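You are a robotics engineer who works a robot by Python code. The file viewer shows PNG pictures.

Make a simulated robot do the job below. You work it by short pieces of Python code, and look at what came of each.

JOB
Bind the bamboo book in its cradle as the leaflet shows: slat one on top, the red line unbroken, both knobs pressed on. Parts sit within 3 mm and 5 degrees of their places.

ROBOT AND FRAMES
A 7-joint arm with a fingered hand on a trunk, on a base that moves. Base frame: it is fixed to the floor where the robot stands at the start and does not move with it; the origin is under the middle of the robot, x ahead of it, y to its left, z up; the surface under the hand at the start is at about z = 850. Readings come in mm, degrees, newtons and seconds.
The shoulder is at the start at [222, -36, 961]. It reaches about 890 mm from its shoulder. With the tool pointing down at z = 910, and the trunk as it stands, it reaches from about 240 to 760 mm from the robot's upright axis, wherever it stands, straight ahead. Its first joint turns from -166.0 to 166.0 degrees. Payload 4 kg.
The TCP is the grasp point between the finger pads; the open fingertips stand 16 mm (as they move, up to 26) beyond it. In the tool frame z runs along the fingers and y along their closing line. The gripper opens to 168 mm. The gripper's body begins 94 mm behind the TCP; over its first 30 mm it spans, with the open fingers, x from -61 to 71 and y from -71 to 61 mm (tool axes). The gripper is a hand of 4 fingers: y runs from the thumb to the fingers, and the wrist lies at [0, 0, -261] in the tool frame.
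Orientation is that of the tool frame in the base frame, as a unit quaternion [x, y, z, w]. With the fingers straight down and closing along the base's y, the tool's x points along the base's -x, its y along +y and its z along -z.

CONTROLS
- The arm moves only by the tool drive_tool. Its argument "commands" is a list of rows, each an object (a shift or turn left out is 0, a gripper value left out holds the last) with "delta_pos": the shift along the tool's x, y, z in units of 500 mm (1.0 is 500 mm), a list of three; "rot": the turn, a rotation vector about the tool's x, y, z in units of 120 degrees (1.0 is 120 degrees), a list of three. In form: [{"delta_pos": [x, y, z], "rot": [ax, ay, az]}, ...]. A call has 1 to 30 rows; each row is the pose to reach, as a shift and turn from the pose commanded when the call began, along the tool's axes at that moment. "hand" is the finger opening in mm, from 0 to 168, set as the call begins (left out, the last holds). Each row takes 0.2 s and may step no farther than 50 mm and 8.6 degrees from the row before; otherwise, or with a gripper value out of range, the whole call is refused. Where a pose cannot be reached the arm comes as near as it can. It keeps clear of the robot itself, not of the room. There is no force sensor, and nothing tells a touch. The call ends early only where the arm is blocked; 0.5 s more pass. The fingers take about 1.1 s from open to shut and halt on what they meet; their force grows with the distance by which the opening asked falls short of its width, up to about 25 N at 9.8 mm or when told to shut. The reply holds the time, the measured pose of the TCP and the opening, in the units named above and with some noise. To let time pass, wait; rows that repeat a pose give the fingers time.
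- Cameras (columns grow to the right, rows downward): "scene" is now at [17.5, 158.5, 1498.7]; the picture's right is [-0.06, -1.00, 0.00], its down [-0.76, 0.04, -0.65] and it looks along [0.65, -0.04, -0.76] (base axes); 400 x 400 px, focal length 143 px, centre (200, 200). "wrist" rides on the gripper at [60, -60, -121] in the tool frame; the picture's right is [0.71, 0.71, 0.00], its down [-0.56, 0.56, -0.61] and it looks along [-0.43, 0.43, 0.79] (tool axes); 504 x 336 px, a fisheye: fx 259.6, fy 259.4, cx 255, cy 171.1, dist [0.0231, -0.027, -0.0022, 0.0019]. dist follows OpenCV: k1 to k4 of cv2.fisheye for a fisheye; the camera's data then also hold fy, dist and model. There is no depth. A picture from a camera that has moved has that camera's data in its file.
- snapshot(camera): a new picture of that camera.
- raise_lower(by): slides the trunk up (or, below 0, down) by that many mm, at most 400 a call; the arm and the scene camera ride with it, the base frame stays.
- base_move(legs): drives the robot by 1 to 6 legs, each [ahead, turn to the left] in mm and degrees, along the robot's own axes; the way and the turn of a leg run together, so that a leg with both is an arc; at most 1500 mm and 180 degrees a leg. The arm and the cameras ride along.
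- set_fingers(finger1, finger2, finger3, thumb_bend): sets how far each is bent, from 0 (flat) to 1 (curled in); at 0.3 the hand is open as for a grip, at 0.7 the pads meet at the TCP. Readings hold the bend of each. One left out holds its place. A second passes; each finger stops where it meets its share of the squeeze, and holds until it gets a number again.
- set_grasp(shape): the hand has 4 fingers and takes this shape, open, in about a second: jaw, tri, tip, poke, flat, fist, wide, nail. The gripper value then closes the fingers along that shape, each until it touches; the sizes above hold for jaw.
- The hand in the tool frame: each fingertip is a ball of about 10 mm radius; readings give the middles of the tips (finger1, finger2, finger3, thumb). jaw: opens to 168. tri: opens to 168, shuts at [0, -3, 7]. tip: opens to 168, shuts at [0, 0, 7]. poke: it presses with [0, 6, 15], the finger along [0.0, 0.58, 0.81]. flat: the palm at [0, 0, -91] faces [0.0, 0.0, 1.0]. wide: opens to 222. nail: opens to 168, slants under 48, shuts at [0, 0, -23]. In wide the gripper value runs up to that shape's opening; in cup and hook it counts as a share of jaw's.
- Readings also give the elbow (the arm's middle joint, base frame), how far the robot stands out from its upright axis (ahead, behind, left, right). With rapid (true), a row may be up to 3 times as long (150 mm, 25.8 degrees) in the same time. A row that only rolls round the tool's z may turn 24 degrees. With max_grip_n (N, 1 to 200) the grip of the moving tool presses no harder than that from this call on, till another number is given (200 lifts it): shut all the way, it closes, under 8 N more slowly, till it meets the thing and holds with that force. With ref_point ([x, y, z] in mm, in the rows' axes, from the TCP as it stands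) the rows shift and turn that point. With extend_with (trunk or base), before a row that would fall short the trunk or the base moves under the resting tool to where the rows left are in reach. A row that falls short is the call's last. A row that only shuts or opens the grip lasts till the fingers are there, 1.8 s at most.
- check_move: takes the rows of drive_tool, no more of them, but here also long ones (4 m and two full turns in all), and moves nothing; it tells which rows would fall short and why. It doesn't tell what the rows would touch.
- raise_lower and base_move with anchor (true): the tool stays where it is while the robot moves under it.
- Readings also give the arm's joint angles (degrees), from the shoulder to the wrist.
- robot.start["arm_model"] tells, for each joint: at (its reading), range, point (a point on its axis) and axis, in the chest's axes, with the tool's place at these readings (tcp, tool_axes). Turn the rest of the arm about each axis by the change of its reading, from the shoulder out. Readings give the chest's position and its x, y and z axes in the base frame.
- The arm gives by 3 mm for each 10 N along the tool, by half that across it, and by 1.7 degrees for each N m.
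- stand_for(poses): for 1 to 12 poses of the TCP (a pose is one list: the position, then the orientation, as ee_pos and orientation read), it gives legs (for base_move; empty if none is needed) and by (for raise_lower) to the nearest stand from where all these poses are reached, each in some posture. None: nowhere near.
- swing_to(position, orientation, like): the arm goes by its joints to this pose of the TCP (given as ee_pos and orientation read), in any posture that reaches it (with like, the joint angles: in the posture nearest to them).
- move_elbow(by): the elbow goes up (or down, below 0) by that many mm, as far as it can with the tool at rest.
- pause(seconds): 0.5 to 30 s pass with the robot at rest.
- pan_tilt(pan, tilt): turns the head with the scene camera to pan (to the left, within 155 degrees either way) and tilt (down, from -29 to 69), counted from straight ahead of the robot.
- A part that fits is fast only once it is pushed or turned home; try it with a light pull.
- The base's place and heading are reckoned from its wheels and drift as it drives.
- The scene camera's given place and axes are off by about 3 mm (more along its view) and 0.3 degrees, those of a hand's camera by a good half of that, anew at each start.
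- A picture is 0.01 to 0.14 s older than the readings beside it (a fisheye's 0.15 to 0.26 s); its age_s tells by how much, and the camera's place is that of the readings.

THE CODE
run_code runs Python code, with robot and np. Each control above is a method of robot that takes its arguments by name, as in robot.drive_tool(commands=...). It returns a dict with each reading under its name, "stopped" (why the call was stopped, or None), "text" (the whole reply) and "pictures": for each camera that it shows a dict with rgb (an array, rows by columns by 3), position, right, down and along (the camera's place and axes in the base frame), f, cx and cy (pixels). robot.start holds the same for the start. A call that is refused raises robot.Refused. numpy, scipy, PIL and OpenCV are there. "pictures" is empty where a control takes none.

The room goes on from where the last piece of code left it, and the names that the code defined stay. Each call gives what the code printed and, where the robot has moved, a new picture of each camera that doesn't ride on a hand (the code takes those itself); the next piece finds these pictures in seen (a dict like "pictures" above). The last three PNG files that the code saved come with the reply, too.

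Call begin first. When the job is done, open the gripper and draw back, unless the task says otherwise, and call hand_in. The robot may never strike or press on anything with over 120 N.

Request:
begin()

```text
The code runs in /workdir/runs/start0.
t: 0.0
ee_pos: [457.0, -0.9, 1133.9]
orientation: [0.0, 1.0, 0.0, -0.001]
width: 168.0
shape: jaw
bend: [0.3, 0.3, 0.3, 0.3]
fingertips: [[93.4, 0.0, 6.6], [0.1, 92.8, 6.5], [-92.9, -0.3, 7.2], [0.0, -92.9, 6.7]]
joint angles: [12.4, -20.7, -15.7, 94.4, 0.0, 101.3, -81.6]
elbow: [186.6, -38.7, 1300.6]
trunk travel left (down, up): [-525.0, 65.0]
robot x, y, heading: [1.5, 1.6, 0.3]
stands out: [562.0, 255.0, 267.0, 267.0]
chest position: [0.7, -0.3, 1042.0]
chest axes: [[1.0, 0.0, 0.0], [0.0, 1.0, 0.0], [0.0, 0.0, 1.0]]
head pan, tilt: [-3.4, 49.3]
at 0 s; pictures: scene
```

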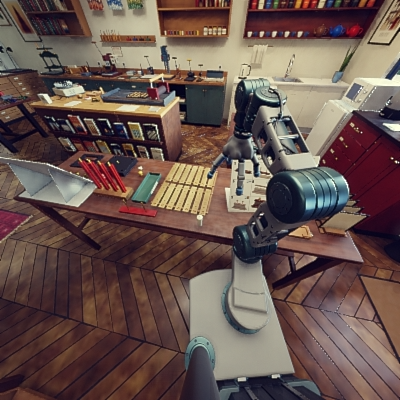

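```python
from PIL import Image
import cv2, json
print({k:v for k,v in robot.start.items() if k not in('pictures','text')})
def save(p,name,s=2):
    im=Image.fromarray(p['rgb']); im=im.resize((im.width*s,im.height*s),Image.LANCZOS); im.save(name)
r=robot.snapshot(camera='wrist')
print(r['text'])
p=r['pictures']['wrist']; print({k:v for k,v in p.items() if k!='rgb'})
save(p,'w.png',2)
r=robot.snapshot(camera='scene')
p=r['pictures']['scene']; print({k:v for k,v in p.items() if k!='rgb'})
save(p,'s.png',3)
```

```text
{'stopped': None, 't': 0.0, 'ee_pos': [457.0, -0.9, 1133.9], 'orientation': [0.0, 1.0, 0.0, -0.001], 'width': 168.0, 'shape': 'jaw', 'bend': [0.3, 0.3, 0.3, 0.3], 'fingertips': [[93.4, 0.0, 6.6], [0.1, 92.8, 6.5], [-92.9, -0.3, 7.2], [0.0, -92.9, 6.7]], 'joint angles': [12.4, -20.7, -15.7, 94.4, 0.0, 101.3, -81.6], 'elbow': [186.6, -38.7, 1300.6], 'trunk travel left (down, up)': [-525.0, 65.0], 'robot x, y, heading': [1.5, 1.6, 0.3], 'stands out': [562.0, 255.0, 267.0, 267.0], 'chest position': [0.7, -0.3, 1042.0], 'chest axes': [[1.0, 0.0, 0.0], [0.0, 1.0, 0.0], [0.0, 0.0, 1.0]], 'head pan, tilt': [-3.4, 49.3], 'arm_model': {'at': [12.36, -20.75, -15.7, 94.36, -0.01, 101.35, -81.61], 'range': [[-164.0, 164.0], [-135.0, 135.0], [-84.0, 118.0], [2.0, 147.0], [-84.0, 84.0], [-115.0, 115.0], [-172.0, 172.0]], 'point': [[60.0, 0.0, -159.7], [222.1, -35.6, -79.7], [222.1, -35.6, 0.1], [186.1, -40.9, 262.3], [384.3, -11.7, 339.1], [457.0, -0.9, 353.9], [457.0, -0.9, 283.9]], 'axis': [[0.0, 0.0, -1.0], [0.0, 0.0, -1.0], [-0.1459, 0.9893, 0.0], [-0.1459, 0.9893, 0.0], [0.1947, 0.0288, -0.9804], [-0.1461, 0.9893, 0.0], [0.0, 0.0, -1.0]], 'slides': [False, False, False, False, False, False, False], 'tcp': [456.9, -0.9, 93.1], 'tool_axes': [[-1.0, -0.0001, 0.0], [-0.0001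, 1.0, 0.0], [0.0, 0.0, -1.0]]}}
taken
{'position': array([ 396.7,  -60.5, 1254.2]), 'right': array([-7.082e-01,  7.060e-01,  7.000e-04]), 'down': array([0.5574, 0.5587, 0.6141]), 'along': array([ 0.4332,  0.4353, -0.7892]), 'f': 259.6, 'cx': 255.0, 'cy': 171.1, 'fy': 259.4, 'dist': array([ 0.0231, -0.027 , -0.0022,  0.0019]), 'model': 'fisheye', 'age_s': 0.247}
{'position': array([  17.5,  158.5, 1498.7]), 'right': array([-0.0594, -0.9982,  0.    ]), 'down': array([-0.7568,  0.045 , -0.6521]), 'along': array([ 0.6509, -0.0387, -0.7582]), 'f': 142.6, 'cx': 200.0, 'cy': 200.0, 'age_s': 0.034}
at 0 s; pictures: w.png, s.png
```

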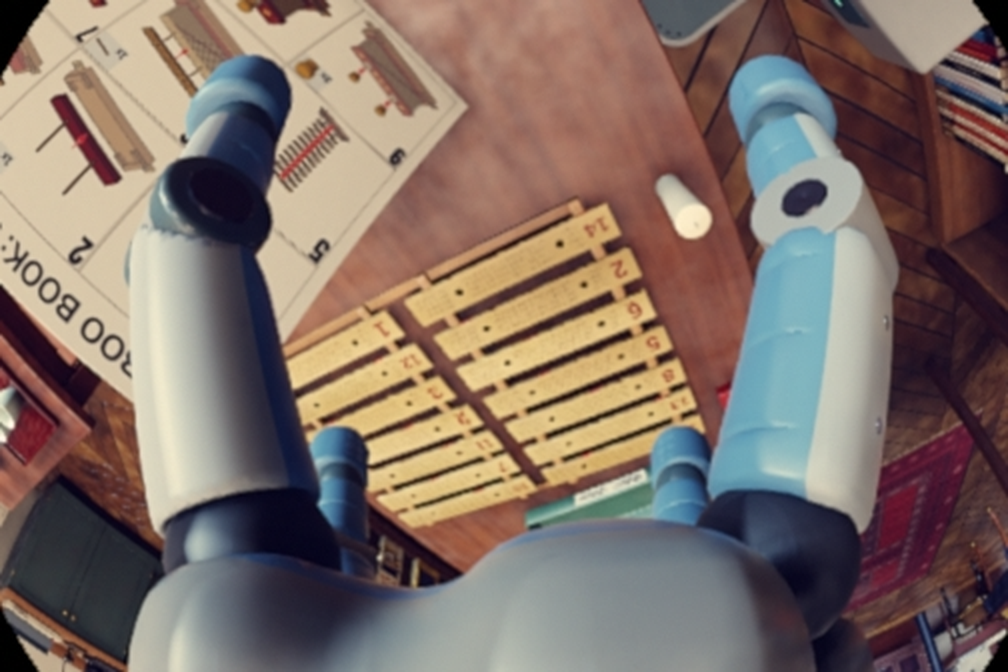

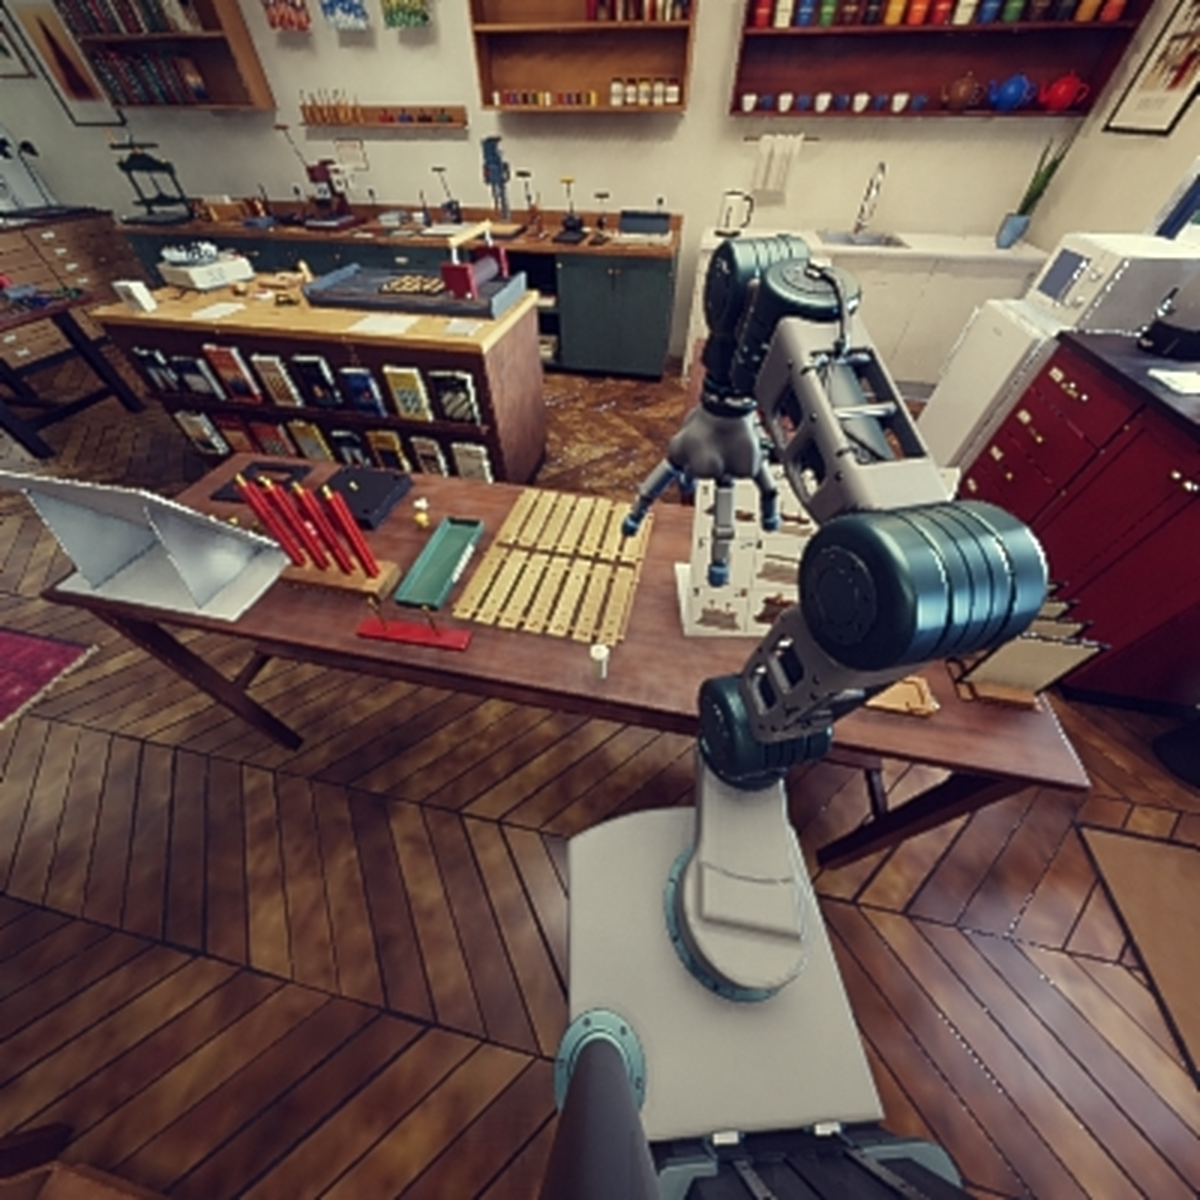

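```python
from scipy.spatial.transform import Rotation as Rot
import time
def proj(p,P):
    P=np.asarray(P,float); d=P-p['position']
    x=d@p['right']; y=d@p['down']; z=d@p['along']
    if p.get('model')=='fisheye':
        r=np.hypot(x,y); th=np.arctan2(r,z); k=p['dist']
        td=th*(1+k[0]*th**2+k[1]*th**4+k[2]*th**6+k[3]*th**8)
        s=td/np.maximum(r,1e-9)
        u=p['cx']+p['f']*x*s; v=p['cy']+p['fy']*y*s
        bad=th>1.35
    else:
        u=p['cx']+p['f']*x/z; v=p['cy']+p['f']*y/z; bad=z<=0
    u=np.where(bad,-1e4,u); v=np.where(bad,-1e4,v)
    return np.stack([u,v],-1)
def ray(p,u,v):
    if p.get('model')=='fisheye':
        a=(u-p['cx'])/p['f']; b=(v-p['cy'])/p['fy']; td=np.hypot(a,b); k=p['dist']; th=td
        for _ in range(20):
            th=th-(th*(1+k[0]*th**2+k[1]*th**4+k[2]*th**6+k[3]*th**8)-td)/(1+3*k[0]*th**2+5*k[1]*th**4+7*k[2]*th**6+9*k[3]*th**8)
        s=np.sin(th)/max(td,1e-9)
        d=a*s*p['right']+b*s*p['down']+np.cos(th)*p['along']
    else:
        d=(u-p['cx'])/p['f']*p['right']+(v-p['cy'])/p['f']*p['down']+p['along']
    return d/np.linalg.norm(d)
def hit(p,u,v,z):
    d=ray(p,u,v); return p['position']+d*(z-p['position'][2])/d[2]
def tri(obs):
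    A=np.zeros((3,3));b=np.zeros(3)
    for p,u,v in obs:
        d=ray(p,u,v);M=np.eye(3)-np.outer(d,d);A+=M;b+=M@p['position']
    X=np.linalg.solve(A,b)
    return X,[np.round(proj(p,X)-[u,v],1).tolist() for p,u,v in obs]
def ortho(p,x0,x1,y0,y1,z,s=2,grid=50,name=None):
    # picture: up = +x, left = +y
    H=int((x1-x0)*s);W=int((y1-y0)*s)
    X,Y=np.meshgrid(x1-(np.arange(H))/s,y1-(np.arange(W))/s,indexing='ij')
    uv=proj(p,np.stack([X,Y,np.full_like(X,z)],-1)).astype(np.float32)
    im=cv2.remap(p['rgb'],uv[...,0],uv[...,1],cv2.INTER_CUBIC)
    if grid:
        im=im.copy()
        for x in np.arange(np.ceil(x0/grid)*grid,x1,grid):
            r=int(round((x1-x)*s)); cv2.line(im,(0,r),(8,r),(0,255,255),1); cv2.putText(im,str(int(x)),(10,r+4),0,0.4,(0,255,255),1)
            for y in np.arange(np.ceil(y0/grid)*grid,y1,grid):
                c=int(round((y1-y)*s)); cv2.drawMarker(im,(c,r),(0,255,255),cv2.MARKER_CROSS,5,1)
        for y in np.arange(np.ceil(y0/grid)*grid,y1,grid):
            c=int(round((y1-y)*s)); cv2.putText(im,str(int(y)),(c-12,12),0,0.4,(0,255,255),1)
    if name: Image.fromarray(im).save(name)
    return im
def pin(p,target=None,up=(0,0,1),f=700,W=1000,H=800,name=None):
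    # virtual pinhole view
    a=p['along'] if target is None else np.asarray(target,float)-p['position']; a=a/np.linalg.norm(a)
    r=np.cross(a,up); r/=np.linalg.norm(r); d=np.cross(a,r)
    U,V=np.meshgrid(np.arange(W)-W/2,np.arange(H)-H/2)
    P=p['position']+a*f+U[...,None]*r+V[...,None]*d
    uv=proj(p,P).astype(np.float32)
    im=cv2.remap(p['rgb'],uv[...,0],uv[...,1],cv2.INTER_CUBIC)
    if name: Image.fromarray(im).save(name)
    return dict(rgb=im,position=p['position'],right=r,down=d,along=a,f=f,cx=W/2,cy=H/2)
def snap(c='wrist'):
    global last
    r=robot.snapshot(camera=c); return r['pictures'][c]
ps=p
ortho(ps,200,900,-700,1000,850,s=0.8,grid=100,name='o.png')
pw=snap()
ortho(pw,300,800,-350,400,850,s=1.5,grid=50,name='o2.png');
```

```text
at 0 s; pictures: o.png, o2.png
```

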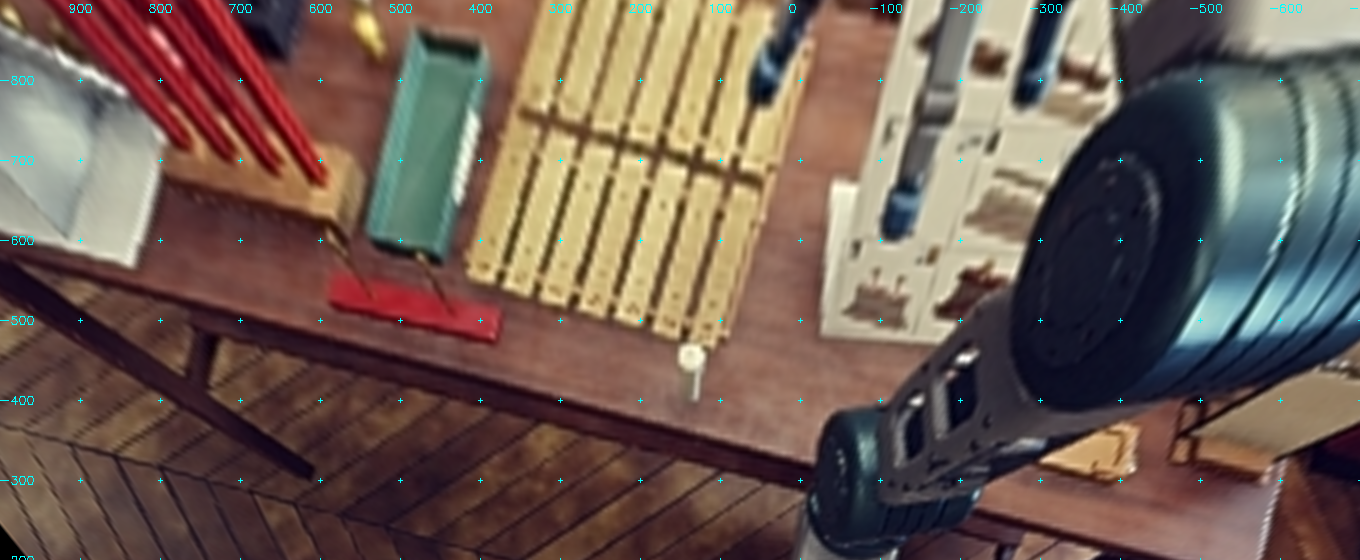

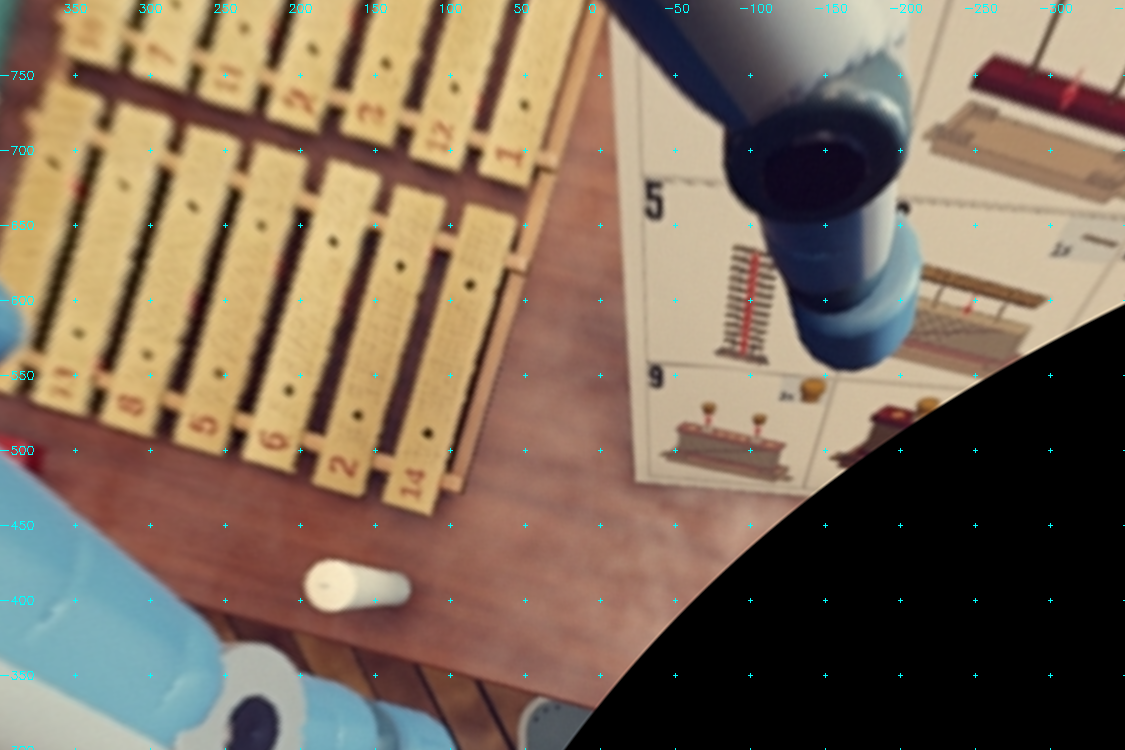

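```python
from scipy.spatial.transform import Slerp
class S: pass
st=S()
def upd(r):
    st.r=r; st.mp=np.array(r['ee_pos'],float); st.mR=Rot.from_quat(r['orientation'])
def sync(r=None):
    if r is not None: upd(r)
    st.p=st.mp.copy(); st.R=st.mR
sync(robot.start)
def brief(r,tag=''):
    e=st.mp-st.p; ea=np.degrees((st.mR*st.R.inv()).as_rotvec())
    print(tag,'t',r['t'],'pos',r['ee_pos'],'err',np.round(e,1),'rot err',np.round(ea,1),'w',r['width'],'stop',r['stopped'])
def rows_for(poses):
    out=[]
    for p,R in poses:
        out.append({'delta_pos':(st.R.inv().apply(np.asarray(p,float)-st.p)/500).tolist(),'rot':(np.degrees((st.R.inv()*R).as_rotvec())/120).tolist()})
    return out
def path(p0,R0,p1,R1,step,astep):
    p1=np.asarray(p1,float)
    n=max(1,int(np.ceil(np.linalg.norm(p1-p0)/step)),int(np.ceil(np.degrees((R0.inv()*R1).magnitude())/astep)))
    rv=(R0.inv()*R1).as_rotvec()
    return [(p0+(p1-p0)*i/n,R0*Rot.from_rotvec(rv*i/n)) for i in range(1,n+1)]
def run_poses(poses,quiet=False,**kw):
    r=None
    while poses:
        # keep each call's turn under 115 deg and its shift under 490 mm
        n=0
        for p,R in poses[:30]:
            if np.degrees((st.R.inv()*R).magnitude())>115 or np.linalg.norm(p-st.p)>490: break
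            n+=1
        ch=poses[:n]; poses=poses[n:]
        r=robot.drive_tool(commands=rows_for(ch),**kw); upd(r)
        st.p,st.R=np.array(ch[-1][0],float),ch[-1][1]
        if r['stopped'] or np.linalg.norm(st.mp-st.p)>12:
            brief(r,'!!'); print(r['text']); sync(); raise RuntimeError('move stopped')
    if not quiet: brief(r)
    return r
def go(p=None,R=None,step=35,astep=7,quiet=False,**kw):
    if p is None: p=st.p
    if R is None: R=st.R
    return run_poses(path(st.p,st.R,p,R,step,astep),quiet=quiet,**kw)
def down(yaw=0):
    return Rot.from_euler('z',yaw,degrees=True)*Rot.from_quat([0,1,0,0])
CAM=np.array([60,-60,-121.])
def check(p,R):
    r=robot.check_move(commands=rows_for([(p,R)])); print(r['text'])
print(tri([(ps,228,211.3),(pw,233.5,53.5)]))
r=robot.set_grasp(shape='wide'); upd(r); print(r['text'])
pw2=snap(); save(pw2,'w.png')
```

```text
(array([478.56250798, -24.37841576, 855.16863547]), [[-0.2, -0.1], [-0.1, -0.7]])
t: 0.9
ee_pos: [457.0, -0.8, 1133.9]
orientation: [0.0, 1.0, 0.0, -0.001]
width: 221.8
shape: wide
bend: [0.08, 0.08, 0.08, 0.04]
fingertips: [[120.8, -0.1, -11.6], [0.3, 121.1, -10.8], [-121.2, -0.6, -10.9], [-0.4, -120.8, -10.8]]
joint angles: [12.4, -20.7, -15.7, 94.3, 0.0, 101.4, -81.6]
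elbow: [186.6, -38.7, 1300.6]
trunk travel left (down, up): [-525.0, 65.0]
robot x, y, heading: [1.5, 1.6, 0.3]
stands out: [591.0, 255.0, 267.0, 267.0]
chest position: [0.7, -0.3, 1042.0]
chest axes: [[1.0, 0.0, 0.0], [0.0, 1.0, 0.0], [0.0, 0.0, 1.0]]
head pan, tilt: [-3.4, 49.3]
at 1 s; pictures: scene, w.png
```

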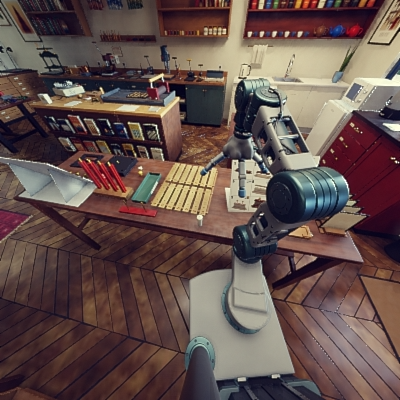

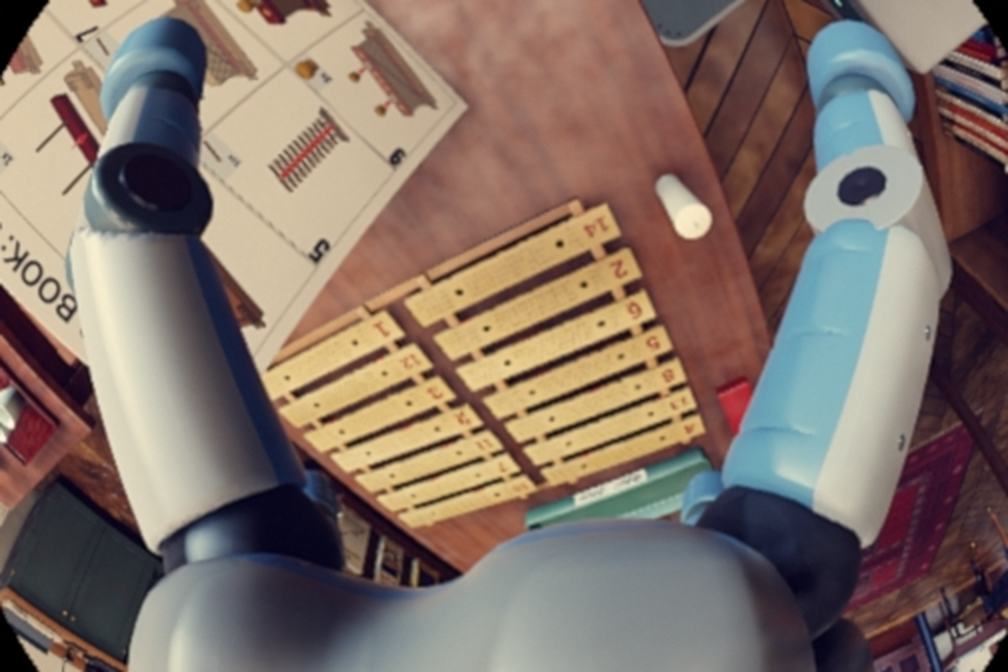

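```python
go([420,-170,1150],down(-55))
print(st.r['joint angles'])
pl1=snap(); save(pl1,'w.png')
pin(pl1,[570,-210,950],f=650,W=1200,H=900,name='v.png');
```

```text
t 3.0 pos [418.3, -169.1, 1150.3] err [-1.7  0.9  0.3] rot err [ 0.3 -0.4  0.2] w 220.5 stop None
[27.4, -3.7, -16.0, 91.3, 1.7, 104.4, -60.4]
at 3 s; pictures: scene, w.png, v.png
```

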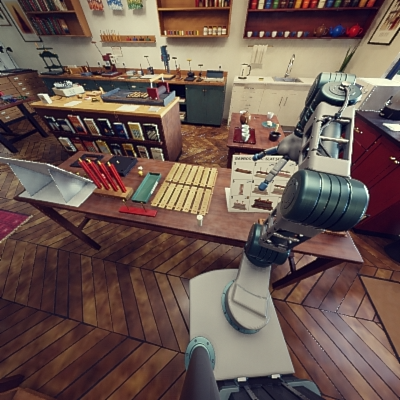

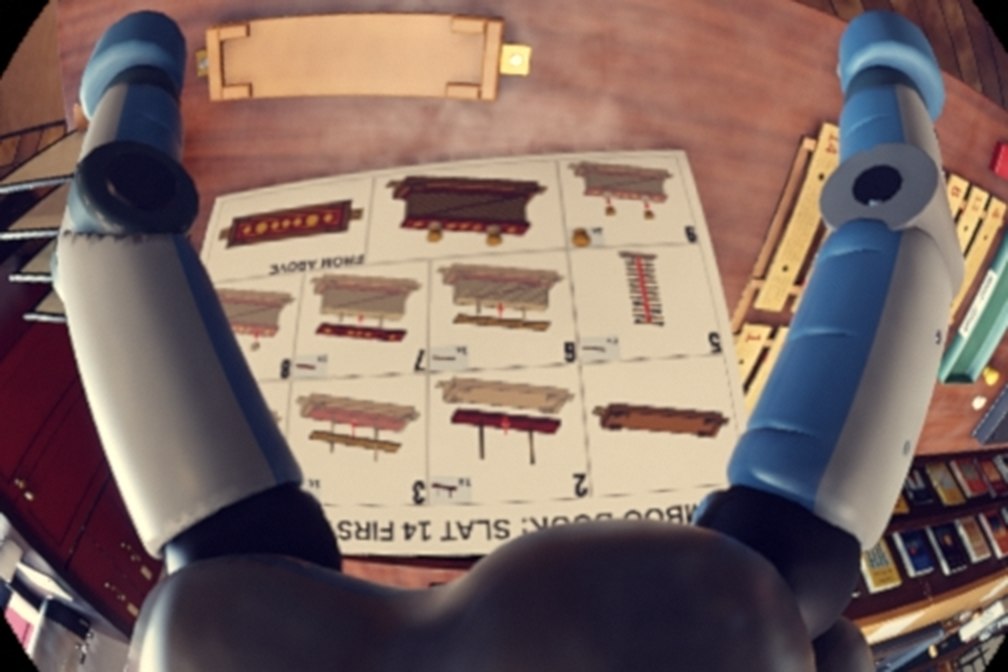

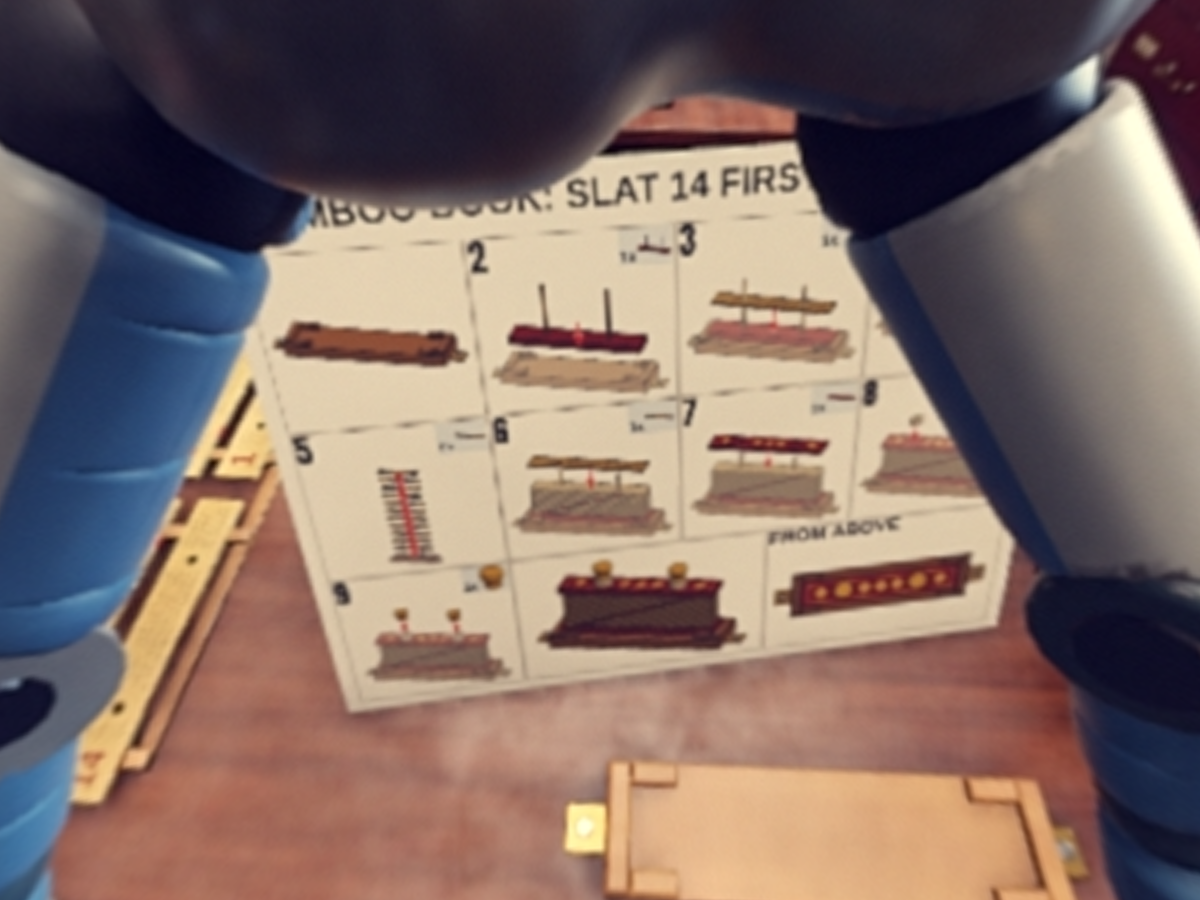

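```python
A,e=tri([(pw,318/2,252/2),(pl1,716/2,343/2)]);print(A,e)
B,e=tri([(pw,398/2,157/2),(pl1,691/2,234/2)]);print(B,e)
C,e=tri([(pw,80/2,250/2),(pl1,581/2,485/2)]);print(C,e)
D,e=tri([(pw,467/2,107/2),(pl1,684/2,151/2)]);print(D,e)
E=hit(pl1,216/2,198/2,D[2]);print(E)
n=np.cross(E-D,C-D);n/=np.linalg.norm(n);print(n)
save(seen['scene'],'s.png',3)
```

```text
[576.1312075  -44.60336322 990.57306623] [[-1.4, 0.7], [0.5, -1.2]]
[528.18977258 -40.69044975 910.93050372] [[-1.8, 0.6], [0.7, -1.4]]
[ 613.92922847 -155.86368524 1068.38124821] [[-1.1, 0.9], [0.2, -1.2]]
[484.92195891 -22.98377962 836.46510515] [[-1.4, 0.3], [0.6, -1.0]]
[ 443.59226739 -462.61469271  836.46510515]
[-0.85091804  0.07999478  0.51917176]
at 3 s; pictures: s.png
```

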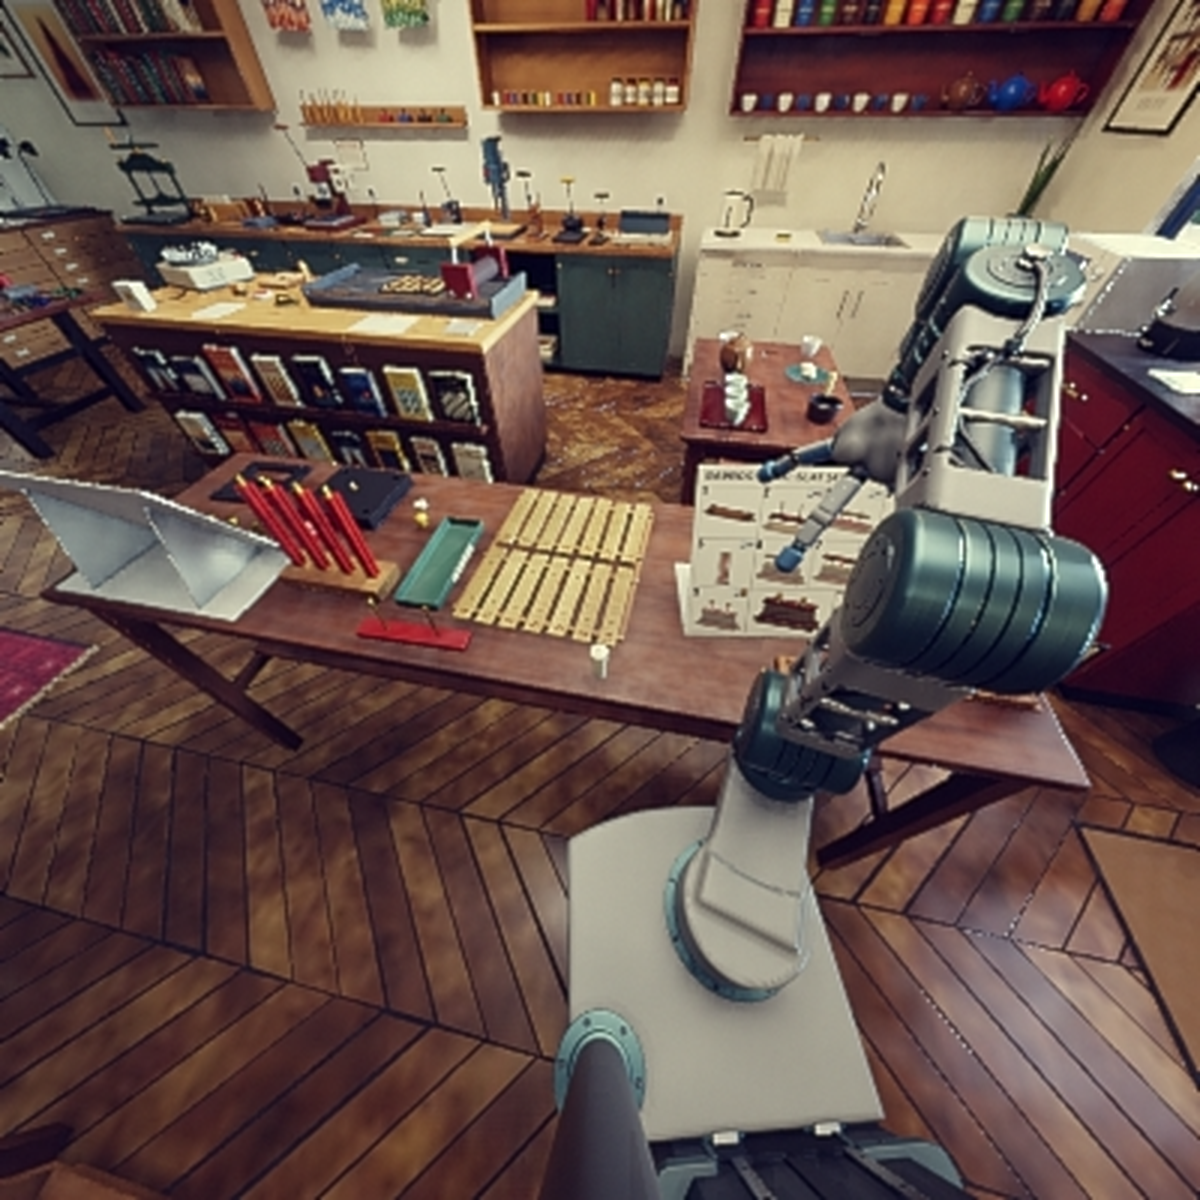

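```python
cR=np.array([0.7071,0.7071,0]);cD=np.array([-0.558,0.558,-0.614]);cA=np.array([-0.434,0.434,0.789])
def lookpose(T,d,R,up=12):
    a=np.radians(up); dirv=R.apply(cA*np.cos(a)-cD*np.sin(a))
    return np.asarray(T,float)-dirv*d-R.apply(CAM)
def tilted(yaw,tilt):
    # camera heading = yaw+45; tilt tool toward that heading
    h=np.radians(yaw+45); ax=np.array([np.sin(h),-np.cos(h),0])
    return Rot.from_rotvec(ax*np.radians(tilt))*down(yaw)
def shot(w=0.5):
    r=robot.pause(seconds=w); upd(r); return snap()
Ln=n; L0=np.array([485,-23,842.])
Lu=(E-D)/np.linalg.norm(E-D); Lv=np.cross(Ln,Lu); Lv*=np.sign(Lv[2]); print(Lu,Lv)
def leafview(p,u0,u1,v0,v1,s=3,name=None):
    V,U=np.meshgrid(v1-np.arange(int((v1-v0)*s))/s,u0+np.arange(int((u1-u0)*s))/s,indexing='ij')
    uv=proj(p,L0+U[...,None]*Lu+V[...,None]*Lv).astype(np.float32)
    im=cv2.remap(p['rgb'],uv[...,0],uv[...,1],cv2.INTER_CUBIC)
    if name: Image.fromarray(im).save(name)
    return im
def leafclear(p,R):
    tips=np.array([[131,0,0],[0,131,0],[-131,0,0],[0,-131,0]])
    return ((R.apply(tips)+p-L0)@Ln).min()
R=tilted(-50,20)
for (u,v) in [(110,210),(330,210),(330,90),(110,90)]:
    T=L0+u*Lu+v*Lv; P=lookpose(T,240,R); print(P,leafclear(P,R)); check(P,R)
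```

```text
[-0.09359729 -0.99561014  0.        ] [ 0.51689267 -0.04859307  0.85466993]
[ 532.34367707 -138.26777933 1103.82867304] 27.970912240650705
every row is in reach
fingertips at the last pose, as now bent (base frame): [[456.0, -46.0, 1085.0], [616.0, -60.0, 1144.0], [601.0, -230.0, 1144.0], [442.0, -216.0, 1085.0]]
[ 511.75227434 -357.30200984 1103.82867304] 27.97091224065072
every row is in reach
fingertips at the last pose, as now bent (base frame): [[435.0, -265.0, 1085.0], [596.0, -279.0, 1144.0], [581.0, -449.0, 1144.0], [421.0, -435.0, 1085.0]]
[ 449.72515389 -351.47084174 1001.26828202] 27.970912240650705
every row is in reach
fingertips at the last pose, as now bent (base frame): [[374.0, -259.0, 982.0], [534.0, -273.0, 1041.0], [519.0, -443.0, 1041.0], [360.0, -429.0, 983.0]]
[ 470.31655662 -132.43661124 1001.26828202] 27.97091224065069
every row is in reach
fingertips at the last pose, as now bent (base frame): [[394.0, -40.0, 982.0], [554.0, -54.0, 1041.0], [539.0, -224.0, 1041.0], [380.0, -210.0, 983.0]]
at 3 s; pictures: scene
```

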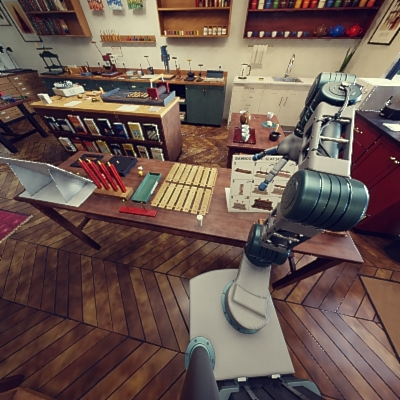

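```python
LP=[]
for i,(u,v) in enumerate([(120,220),(320,220)]):
    T=L0+u*Lu+v*Lv; P=lookpose(T,262,R); print(leafclear(P,R))
    go(P,R); q=shot(); LP.append(q)
    leafview(q,u-140,u+140,100,330,s=4,name=f'l{i}.png')
```

```text
49.412415642222655
 t 4.9 pos [519.9, -147.7, 1126.8] err [-0.9 -0.4 -0.9] rot err [ 0.   0.  -0.2] w 220.5 stop None
49.41241564222257
!! t 7.4 pos [501.5, -323.8, 1128.5] err [-0.6 22.7  0.8] rot err [-0.2 -0.   0.1] w 220.5 stop None
t: 7.4
ee_pos: [501.5, -323.8, 1128.5]
orientation: [0.415, 0.893, 0.058, 0.164]
width: 220.5
shape: wide
bend: [0.07, 0.07, 0.08, 0.04]
fingertips: [[120.8, -0.1, -11.6], [0.3, 121.1, -10.8], [-121.2, -0.6, -10.9], [0.0, -120.2, -10.8]]
joint angles: [57.6, -10.9, 11.6, 66.9, -73.6, 76.3, -11.8]
elbow: [209.0, -202.7, 1290.9]
out of reach, approached as far as the arm can: row 6 (row 6: the arm can't take that pose from this posture; short by 23.0 mm and 0.0 degrees)
joints allow a turn about the tool's z of: [190.0, -170.0]
trunk travel left (down, up): [-525.0, 65.0]
robot x, y, heading: [1.5, 1.6, 0.3]
stands out: [602.0, 255.0, 267.0, 433.0]
chest position: [0.6, 0.0, 1041.2]
chest axes: [[1.0, 0.0001, -0.0001], [-0.0001, 1.0, 0.0], [0.0001, 0.0, 1.0]]
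head pan, tilt: [-3.4, 49.3]
Traceback (most recent call last):
  File "code7", line 5, in <module>
    go(P,R); q=shot(); LP.append(q)
    ~~^^^^^
  File "code3", line 42, in go
    return run_poses(path(st.p,st.R,p,R,step,astep),quiet=quiet,**kw)
  File "code3", line 36, in run_poses
    brief(r,'!!'); print(r['text']); sync(); raise RuntimeError('move stopped')
                                             ^^^^^^^^^^^^^^^^^^^^^^^^^^^^^^^^^^
RuntimeError: move stopped
at 7 s; pictures: scene, l0.png
```

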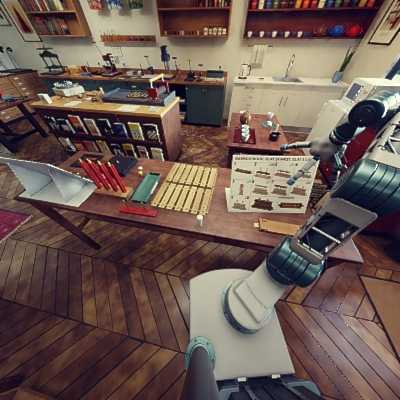

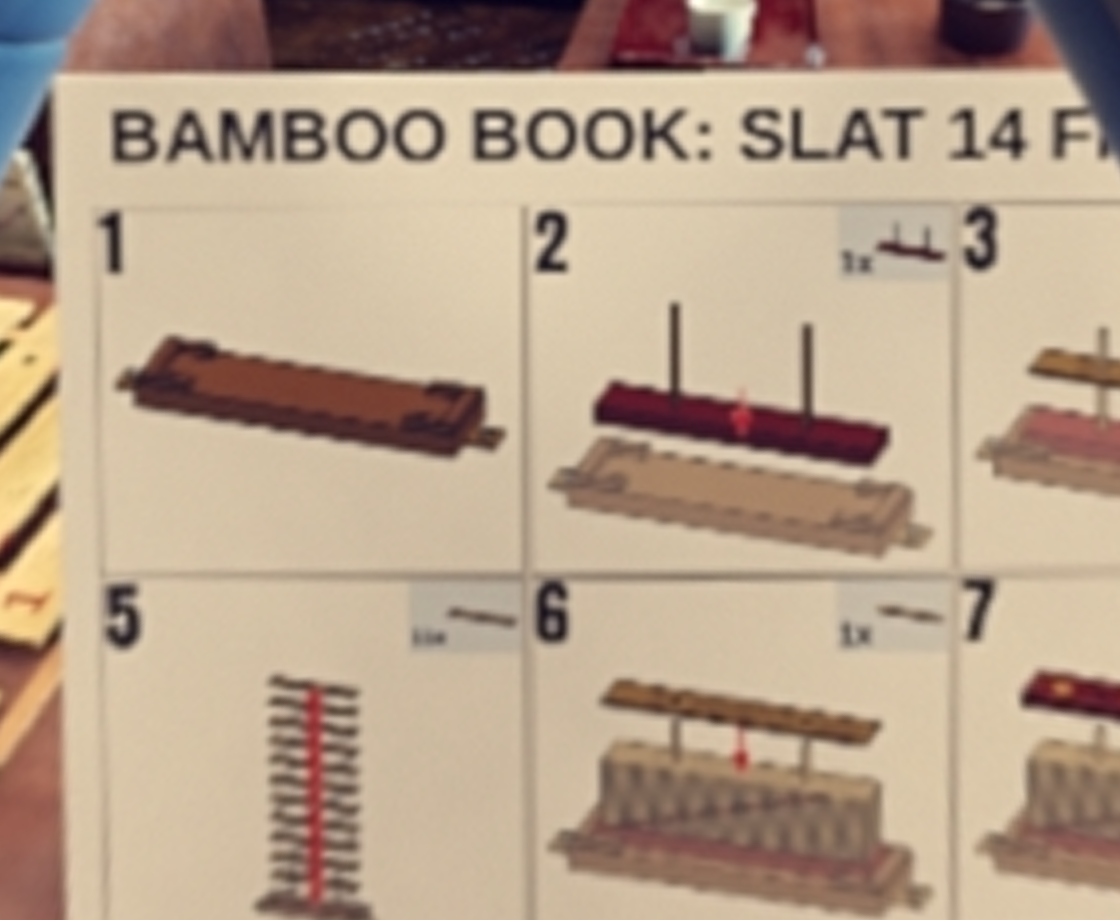

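```python
q=shot(); LP.append(q); leafview(q,170,450,70,330,s=4,name='l1.png')
T=L0+300*Lu+100*Lv; P=lookpose(T,262,R); print(P,leafclear(P,R)); check(P,R)
go(P,R); q=shot(); LP.append(q); leafview(q,170,450,0,210,s=4,name='l2.png')
T=L0+130*Lu+90*Lv; P=lookpose(T,262,R); print(P,leafclear(P,R))
go(P,R); q=shot(); LP.append(q); leafview(q,-10,290,0,210,s=4,name='l3.png')
```

```text
[ 441.97500724 -320.71253476 1025.12601184] 49.412415642222534
every row is in reach
fingertips at the last pose, as now bent (base frame): [[369.0, -228.0, 1005.0], [529.0, -242.0, 1064.0], [513.0, -413.0, 1064.0], [354.0, -397.0, 1005.0]]
 t 9.4 pos [442.9, -321.3, 1025.0] err [ 0.9 -0.6 -0.1] rot err [-0.1 -0.1  0.1] w 220.5 stop None
[ 452.71761901 -150.97288051 1016.57931258] 49.41241564222261
 t 11.4 pos [455.3, -151.9, 1015.8] err [ 2.6 -0.9 -0.8] rot err [-0.  -0.3 -0.3] w 220.5 stop None
at 12 s; pictures: scene, l1.png, l2.png, l3.png
```

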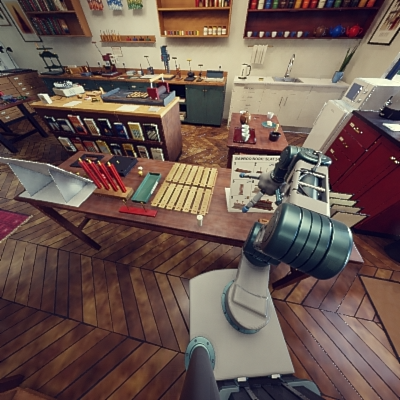

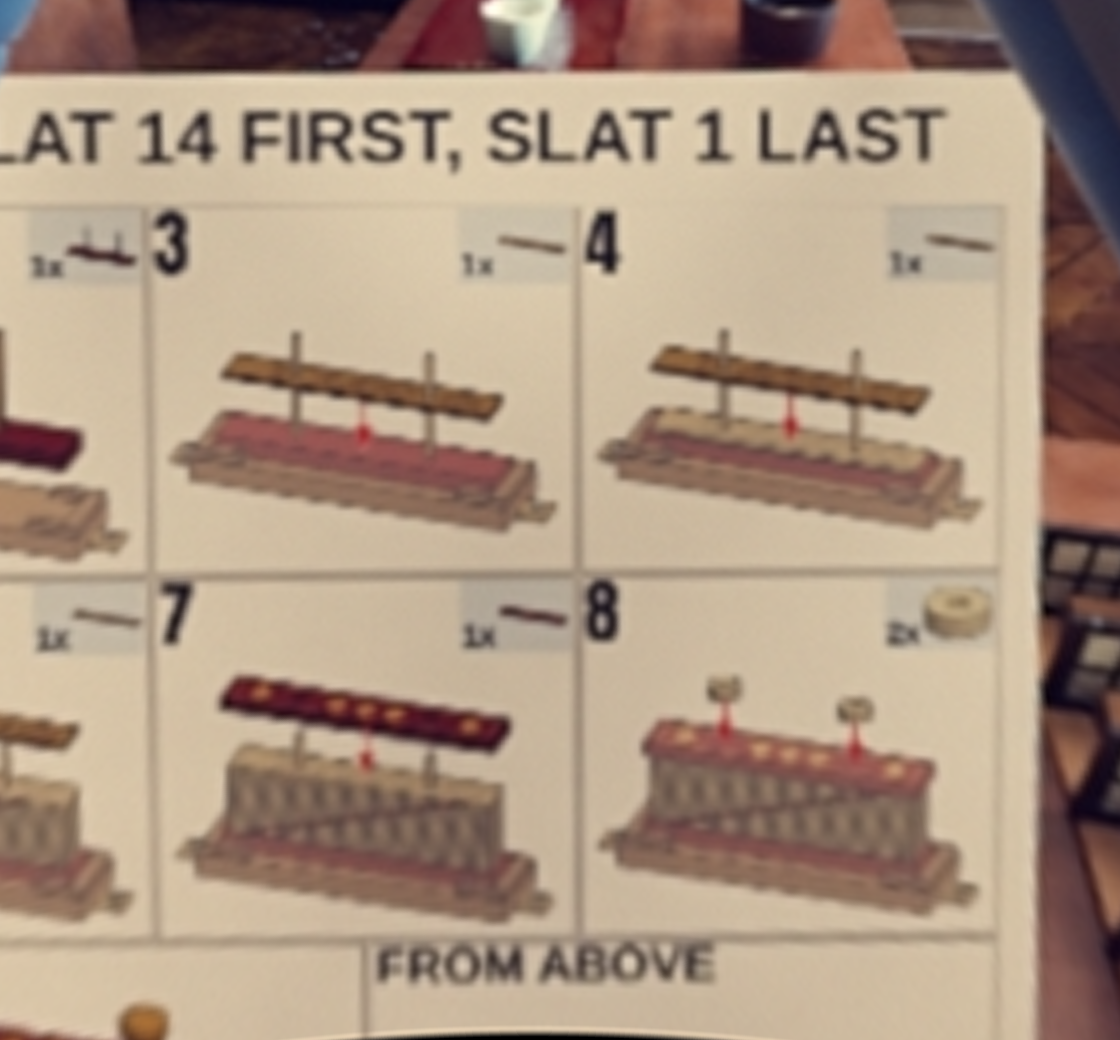

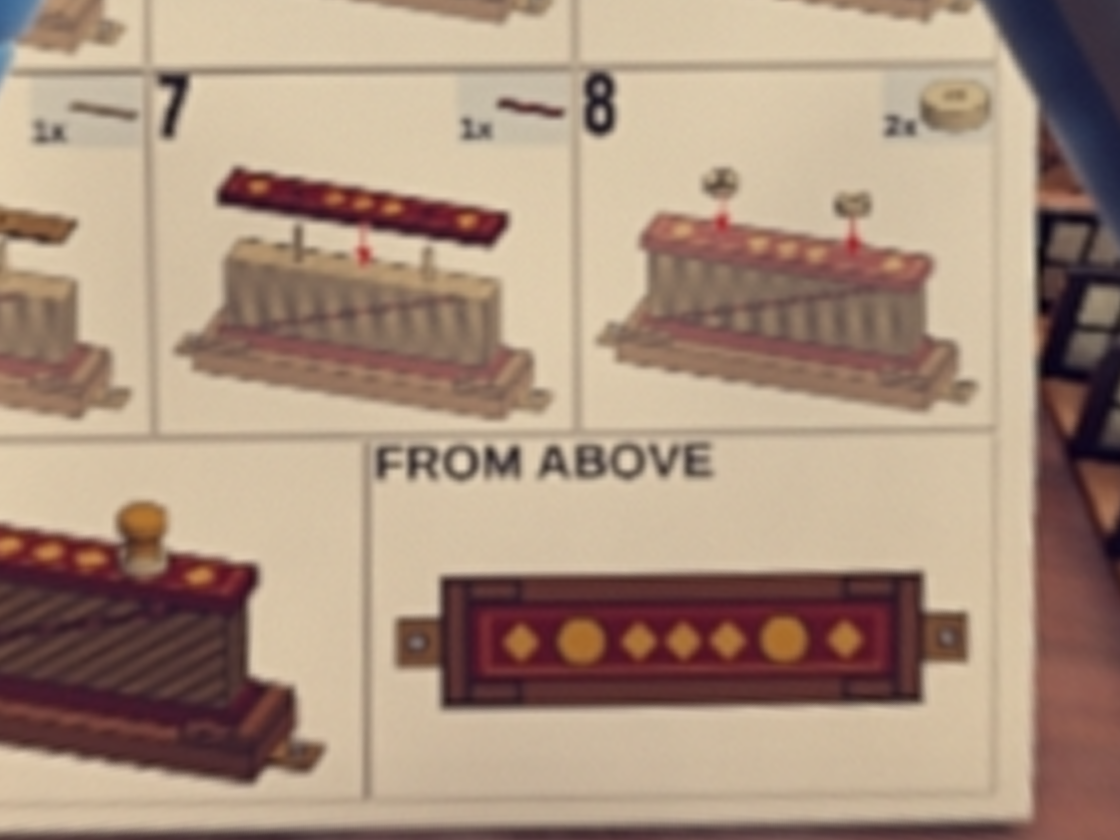

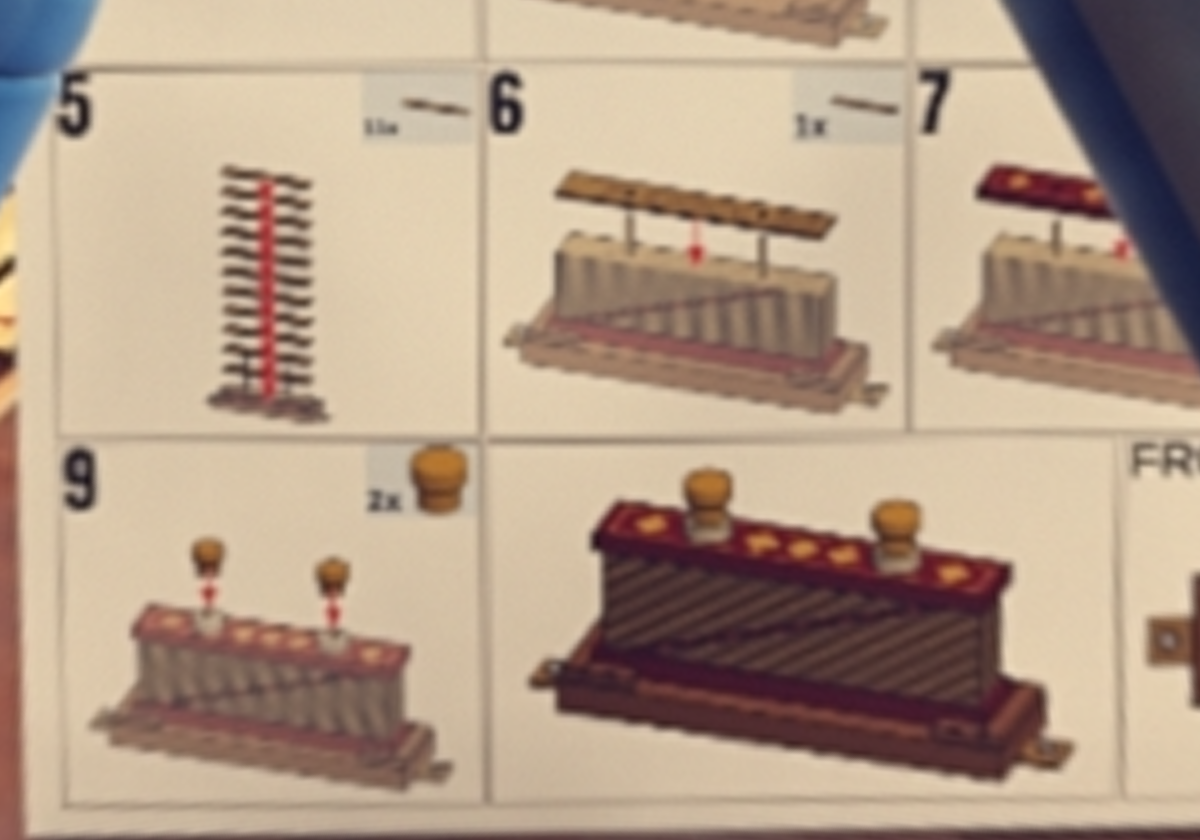

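```python
go([420,-150,1150],down(-50))
r=robot.pan_tilt(pan=45,tilt=35); upd(r); sL=snap('scene'); save(sL,'s1.png',3)
r=robot.pan_tilt(pan=-45,tilt=45); upd(r); sR=snap('scene'); save(sR,'s2.png',3)
r=robot.pan_tilt(pan=0,tilt=69); upd(r); sD=snap('scene'); save(sD,'s3.png',3)
```

```text
t 14.3 pos [422.3, -149.6, 1149.3] err [ 2.3  0.4 -0.7] rot err [ 0.4 -0.3 -0.3] w 220.7 stop None
at 19 s; pictures: scene, s1.png, s2.png, s3.png
```

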